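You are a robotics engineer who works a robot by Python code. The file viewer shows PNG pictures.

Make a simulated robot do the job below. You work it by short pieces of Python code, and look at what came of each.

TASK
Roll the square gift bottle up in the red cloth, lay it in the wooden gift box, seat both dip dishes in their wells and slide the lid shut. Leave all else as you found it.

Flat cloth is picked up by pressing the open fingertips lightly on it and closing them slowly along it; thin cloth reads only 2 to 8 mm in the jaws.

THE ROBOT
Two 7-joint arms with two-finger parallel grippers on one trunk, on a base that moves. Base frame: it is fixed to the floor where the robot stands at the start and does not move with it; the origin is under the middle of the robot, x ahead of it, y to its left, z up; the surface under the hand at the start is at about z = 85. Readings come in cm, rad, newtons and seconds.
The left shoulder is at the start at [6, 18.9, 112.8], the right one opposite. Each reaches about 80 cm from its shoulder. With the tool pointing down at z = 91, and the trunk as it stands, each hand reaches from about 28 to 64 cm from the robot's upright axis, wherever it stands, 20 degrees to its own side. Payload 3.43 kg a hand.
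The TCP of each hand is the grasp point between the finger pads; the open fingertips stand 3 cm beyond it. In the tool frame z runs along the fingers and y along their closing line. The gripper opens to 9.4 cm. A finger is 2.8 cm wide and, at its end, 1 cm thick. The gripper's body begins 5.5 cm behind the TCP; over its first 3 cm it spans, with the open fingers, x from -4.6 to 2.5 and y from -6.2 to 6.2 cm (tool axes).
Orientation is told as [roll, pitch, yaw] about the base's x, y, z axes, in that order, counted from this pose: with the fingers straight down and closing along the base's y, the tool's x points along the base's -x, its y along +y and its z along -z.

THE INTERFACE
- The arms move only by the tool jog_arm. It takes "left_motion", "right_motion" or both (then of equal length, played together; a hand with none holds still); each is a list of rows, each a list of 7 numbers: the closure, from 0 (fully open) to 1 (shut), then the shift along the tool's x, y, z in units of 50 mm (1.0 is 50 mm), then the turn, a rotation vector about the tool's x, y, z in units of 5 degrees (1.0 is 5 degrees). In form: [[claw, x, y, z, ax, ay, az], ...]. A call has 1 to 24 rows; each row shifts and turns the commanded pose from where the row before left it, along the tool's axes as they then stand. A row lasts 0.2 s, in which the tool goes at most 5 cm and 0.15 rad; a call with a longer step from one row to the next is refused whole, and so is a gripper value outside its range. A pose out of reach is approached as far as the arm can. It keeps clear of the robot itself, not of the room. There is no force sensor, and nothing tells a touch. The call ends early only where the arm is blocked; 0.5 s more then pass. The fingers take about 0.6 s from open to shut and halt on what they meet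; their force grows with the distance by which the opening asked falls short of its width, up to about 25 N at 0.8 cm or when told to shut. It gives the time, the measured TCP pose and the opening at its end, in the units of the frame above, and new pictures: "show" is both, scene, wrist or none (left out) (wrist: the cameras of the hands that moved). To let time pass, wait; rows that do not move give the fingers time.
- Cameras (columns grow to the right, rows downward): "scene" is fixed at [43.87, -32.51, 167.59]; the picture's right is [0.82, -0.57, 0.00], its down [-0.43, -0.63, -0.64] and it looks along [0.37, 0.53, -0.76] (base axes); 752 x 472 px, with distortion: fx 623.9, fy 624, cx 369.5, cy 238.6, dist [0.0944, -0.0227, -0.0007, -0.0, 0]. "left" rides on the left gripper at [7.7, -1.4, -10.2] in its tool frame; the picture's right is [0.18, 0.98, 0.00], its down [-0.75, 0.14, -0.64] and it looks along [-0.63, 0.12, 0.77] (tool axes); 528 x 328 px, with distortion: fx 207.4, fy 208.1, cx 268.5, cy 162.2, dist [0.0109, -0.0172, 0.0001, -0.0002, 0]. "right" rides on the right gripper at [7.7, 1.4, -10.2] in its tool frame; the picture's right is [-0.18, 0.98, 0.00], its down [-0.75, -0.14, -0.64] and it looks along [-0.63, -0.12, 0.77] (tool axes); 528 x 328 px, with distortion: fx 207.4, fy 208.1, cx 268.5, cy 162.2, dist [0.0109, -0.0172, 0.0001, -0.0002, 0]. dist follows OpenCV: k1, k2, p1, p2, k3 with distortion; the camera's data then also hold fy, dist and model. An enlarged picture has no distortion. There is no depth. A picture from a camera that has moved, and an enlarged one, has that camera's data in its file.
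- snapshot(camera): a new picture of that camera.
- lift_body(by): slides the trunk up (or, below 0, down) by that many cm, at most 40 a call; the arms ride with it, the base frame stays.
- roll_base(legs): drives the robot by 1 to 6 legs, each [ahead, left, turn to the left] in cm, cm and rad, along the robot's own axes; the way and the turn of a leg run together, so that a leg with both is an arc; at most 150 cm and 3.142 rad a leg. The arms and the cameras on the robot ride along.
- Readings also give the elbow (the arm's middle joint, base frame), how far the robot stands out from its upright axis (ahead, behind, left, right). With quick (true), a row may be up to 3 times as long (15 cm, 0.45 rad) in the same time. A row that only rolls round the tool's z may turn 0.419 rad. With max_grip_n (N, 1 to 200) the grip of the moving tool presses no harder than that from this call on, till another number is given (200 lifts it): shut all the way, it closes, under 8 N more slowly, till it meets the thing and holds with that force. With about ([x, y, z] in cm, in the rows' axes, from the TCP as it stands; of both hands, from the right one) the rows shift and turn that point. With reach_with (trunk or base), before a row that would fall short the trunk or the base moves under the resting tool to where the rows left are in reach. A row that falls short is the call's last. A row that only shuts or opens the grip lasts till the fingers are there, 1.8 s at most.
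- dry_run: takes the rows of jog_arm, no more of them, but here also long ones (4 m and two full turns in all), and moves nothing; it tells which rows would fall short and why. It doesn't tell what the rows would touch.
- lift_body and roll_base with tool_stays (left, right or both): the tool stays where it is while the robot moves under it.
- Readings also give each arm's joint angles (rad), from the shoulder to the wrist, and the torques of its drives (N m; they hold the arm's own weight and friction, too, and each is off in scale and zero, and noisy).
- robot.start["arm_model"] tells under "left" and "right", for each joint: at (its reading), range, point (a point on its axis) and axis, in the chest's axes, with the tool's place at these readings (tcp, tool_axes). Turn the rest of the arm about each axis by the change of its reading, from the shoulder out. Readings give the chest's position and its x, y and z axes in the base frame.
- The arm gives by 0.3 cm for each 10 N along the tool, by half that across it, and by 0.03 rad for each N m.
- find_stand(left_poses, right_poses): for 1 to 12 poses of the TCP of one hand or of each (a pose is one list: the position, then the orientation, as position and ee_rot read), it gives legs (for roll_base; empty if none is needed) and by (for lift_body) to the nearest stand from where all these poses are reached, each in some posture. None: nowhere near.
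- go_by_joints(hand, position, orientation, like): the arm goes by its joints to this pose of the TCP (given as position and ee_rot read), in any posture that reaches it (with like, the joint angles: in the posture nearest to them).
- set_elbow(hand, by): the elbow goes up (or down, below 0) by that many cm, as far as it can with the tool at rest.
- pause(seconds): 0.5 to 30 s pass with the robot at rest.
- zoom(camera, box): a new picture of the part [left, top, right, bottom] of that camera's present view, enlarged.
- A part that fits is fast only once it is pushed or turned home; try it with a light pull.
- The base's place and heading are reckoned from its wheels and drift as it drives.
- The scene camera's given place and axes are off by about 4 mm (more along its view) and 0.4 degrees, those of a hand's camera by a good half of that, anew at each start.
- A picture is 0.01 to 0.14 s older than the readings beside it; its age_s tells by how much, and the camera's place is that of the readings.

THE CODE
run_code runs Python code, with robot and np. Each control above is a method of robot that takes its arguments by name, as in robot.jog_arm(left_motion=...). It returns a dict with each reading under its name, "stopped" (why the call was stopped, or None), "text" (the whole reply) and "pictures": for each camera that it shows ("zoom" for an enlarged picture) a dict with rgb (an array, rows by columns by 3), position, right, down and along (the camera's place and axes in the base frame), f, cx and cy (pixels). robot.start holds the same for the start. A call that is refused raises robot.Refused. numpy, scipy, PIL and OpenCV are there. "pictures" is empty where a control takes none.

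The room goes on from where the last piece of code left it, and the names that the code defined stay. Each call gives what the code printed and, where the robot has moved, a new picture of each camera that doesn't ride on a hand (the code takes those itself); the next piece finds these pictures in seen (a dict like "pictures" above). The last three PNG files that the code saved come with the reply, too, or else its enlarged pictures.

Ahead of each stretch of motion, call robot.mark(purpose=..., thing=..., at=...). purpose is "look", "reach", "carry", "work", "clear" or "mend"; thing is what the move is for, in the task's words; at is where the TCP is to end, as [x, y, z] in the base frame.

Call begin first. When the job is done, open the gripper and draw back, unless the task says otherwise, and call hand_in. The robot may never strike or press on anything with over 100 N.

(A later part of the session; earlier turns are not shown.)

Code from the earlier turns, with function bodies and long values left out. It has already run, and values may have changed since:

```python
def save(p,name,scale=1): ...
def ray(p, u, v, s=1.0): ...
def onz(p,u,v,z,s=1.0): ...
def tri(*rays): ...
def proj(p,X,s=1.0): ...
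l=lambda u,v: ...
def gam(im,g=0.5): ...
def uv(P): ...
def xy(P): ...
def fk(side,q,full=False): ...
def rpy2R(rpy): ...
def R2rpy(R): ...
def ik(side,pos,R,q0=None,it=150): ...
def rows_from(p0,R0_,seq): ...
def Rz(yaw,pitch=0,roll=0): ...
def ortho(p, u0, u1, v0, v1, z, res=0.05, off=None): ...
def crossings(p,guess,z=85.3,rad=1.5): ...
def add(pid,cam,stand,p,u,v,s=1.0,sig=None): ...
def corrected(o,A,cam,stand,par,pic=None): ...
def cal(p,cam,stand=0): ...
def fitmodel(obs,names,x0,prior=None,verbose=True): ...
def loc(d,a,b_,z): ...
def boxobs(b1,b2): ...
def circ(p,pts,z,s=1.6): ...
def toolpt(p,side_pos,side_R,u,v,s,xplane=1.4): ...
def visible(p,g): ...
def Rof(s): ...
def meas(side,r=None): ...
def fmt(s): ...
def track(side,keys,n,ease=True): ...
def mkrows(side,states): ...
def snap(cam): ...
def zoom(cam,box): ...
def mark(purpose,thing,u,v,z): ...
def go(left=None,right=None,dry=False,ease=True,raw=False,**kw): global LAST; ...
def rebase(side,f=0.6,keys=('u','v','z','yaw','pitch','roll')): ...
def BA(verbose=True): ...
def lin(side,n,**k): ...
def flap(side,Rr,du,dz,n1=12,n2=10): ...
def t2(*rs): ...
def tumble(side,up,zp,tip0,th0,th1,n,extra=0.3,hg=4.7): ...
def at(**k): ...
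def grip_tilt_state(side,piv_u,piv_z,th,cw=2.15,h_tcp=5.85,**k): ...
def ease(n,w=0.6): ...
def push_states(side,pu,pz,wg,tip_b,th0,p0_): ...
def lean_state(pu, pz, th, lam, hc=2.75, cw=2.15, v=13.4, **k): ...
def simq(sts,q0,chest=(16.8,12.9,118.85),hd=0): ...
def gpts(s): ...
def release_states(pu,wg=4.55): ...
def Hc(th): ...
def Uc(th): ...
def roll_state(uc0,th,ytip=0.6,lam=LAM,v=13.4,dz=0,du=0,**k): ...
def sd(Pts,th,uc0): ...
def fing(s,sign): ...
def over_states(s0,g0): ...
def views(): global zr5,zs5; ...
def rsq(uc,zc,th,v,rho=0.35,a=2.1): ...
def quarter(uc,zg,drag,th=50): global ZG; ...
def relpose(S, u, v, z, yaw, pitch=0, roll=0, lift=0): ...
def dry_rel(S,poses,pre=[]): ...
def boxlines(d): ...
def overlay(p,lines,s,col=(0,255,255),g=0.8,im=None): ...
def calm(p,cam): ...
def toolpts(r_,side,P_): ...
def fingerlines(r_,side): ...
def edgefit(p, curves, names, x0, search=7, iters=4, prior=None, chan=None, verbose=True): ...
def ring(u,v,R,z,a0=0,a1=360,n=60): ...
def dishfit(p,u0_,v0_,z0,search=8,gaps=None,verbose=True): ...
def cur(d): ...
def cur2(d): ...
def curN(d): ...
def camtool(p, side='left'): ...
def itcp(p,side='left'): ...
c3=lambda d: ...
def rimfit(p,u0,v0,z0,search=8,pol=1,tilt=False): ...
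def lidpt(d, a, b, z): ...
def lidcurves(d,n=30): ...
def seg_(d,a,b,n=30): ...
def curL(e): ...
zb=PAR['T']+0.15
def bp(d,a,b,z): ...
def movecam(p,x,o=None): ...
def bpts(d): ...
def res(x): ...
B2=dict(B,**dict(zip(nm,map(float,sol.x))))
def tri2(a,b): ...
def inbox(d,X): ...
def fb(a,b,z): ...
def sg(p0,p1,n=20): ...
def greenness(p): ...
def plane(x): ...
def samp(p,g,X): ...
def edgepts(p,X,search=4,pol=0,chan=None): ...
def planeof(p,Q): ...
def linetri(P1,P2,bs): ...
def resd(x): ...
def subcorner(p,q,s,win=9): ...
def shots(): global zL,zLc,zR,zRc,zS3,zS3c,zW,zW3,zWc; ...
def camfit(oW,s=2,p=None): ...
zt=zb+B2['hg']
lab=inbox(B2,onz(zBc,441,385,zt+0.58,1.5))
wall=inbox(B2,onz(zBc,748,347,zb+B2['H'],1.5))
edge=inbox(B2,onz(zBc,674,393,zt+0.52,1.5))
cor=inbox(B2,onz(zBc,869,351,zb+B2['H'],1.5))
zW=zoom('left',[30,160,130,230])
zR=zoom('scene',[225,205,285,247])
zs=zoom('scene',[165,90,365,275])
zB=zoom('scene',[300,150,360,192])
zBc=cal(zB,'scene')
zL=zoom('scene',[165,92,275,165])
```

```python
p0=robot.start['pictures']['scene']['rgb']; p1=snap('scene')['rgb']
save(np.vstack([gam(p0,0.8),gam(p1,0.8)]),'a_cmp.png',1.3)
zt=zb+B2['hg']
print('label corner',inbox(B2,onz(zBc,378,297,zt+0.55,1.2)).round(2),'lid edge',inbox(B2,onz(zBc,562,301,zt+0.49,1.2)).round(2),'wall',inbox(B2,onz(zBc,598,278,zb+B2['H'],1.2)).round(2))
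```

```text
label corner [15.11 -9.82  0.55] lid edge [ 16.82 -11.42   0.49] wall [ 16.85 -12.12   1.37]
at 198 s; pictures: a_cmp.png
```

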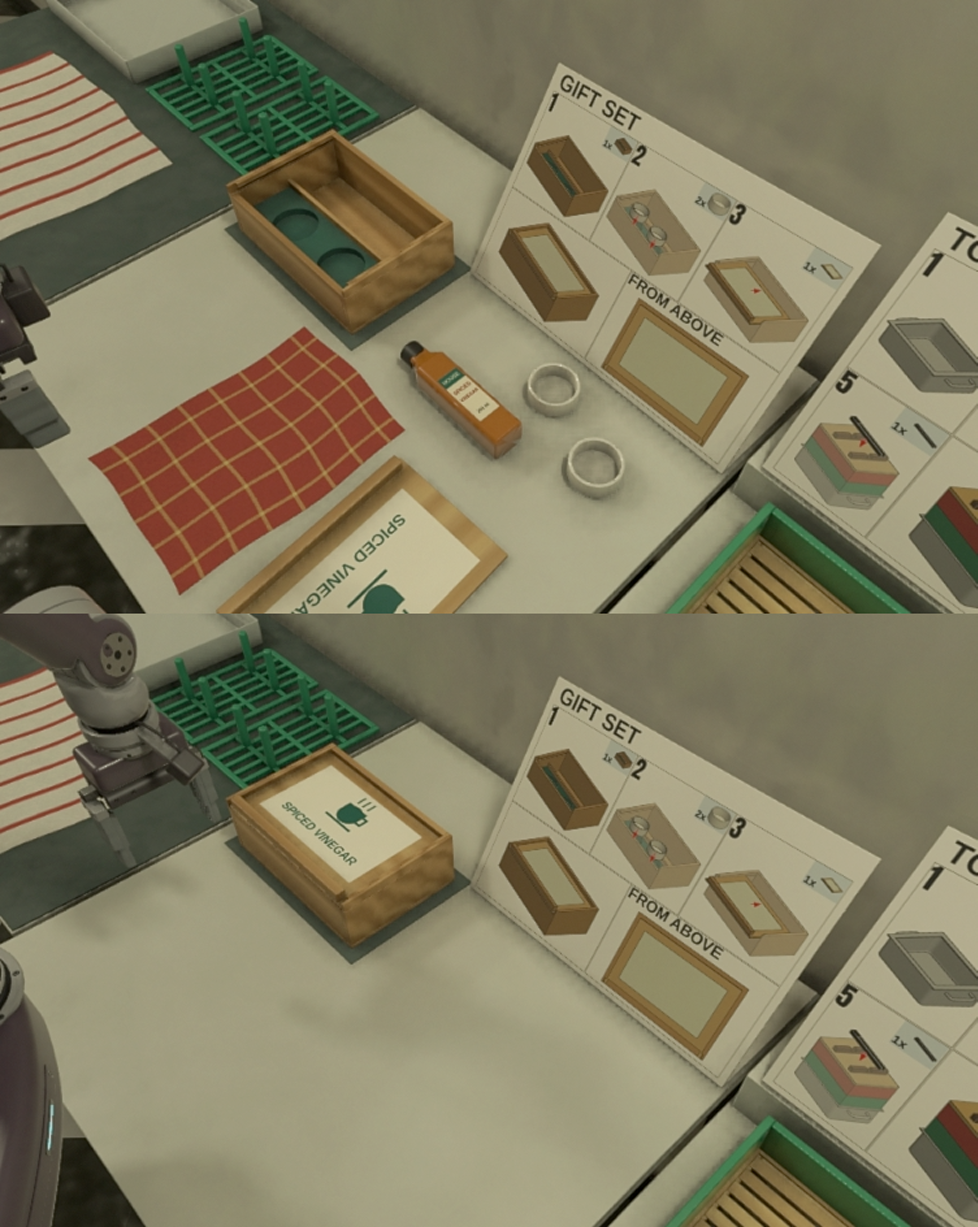

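Request:
hand_in()

```text
Handed in.
```

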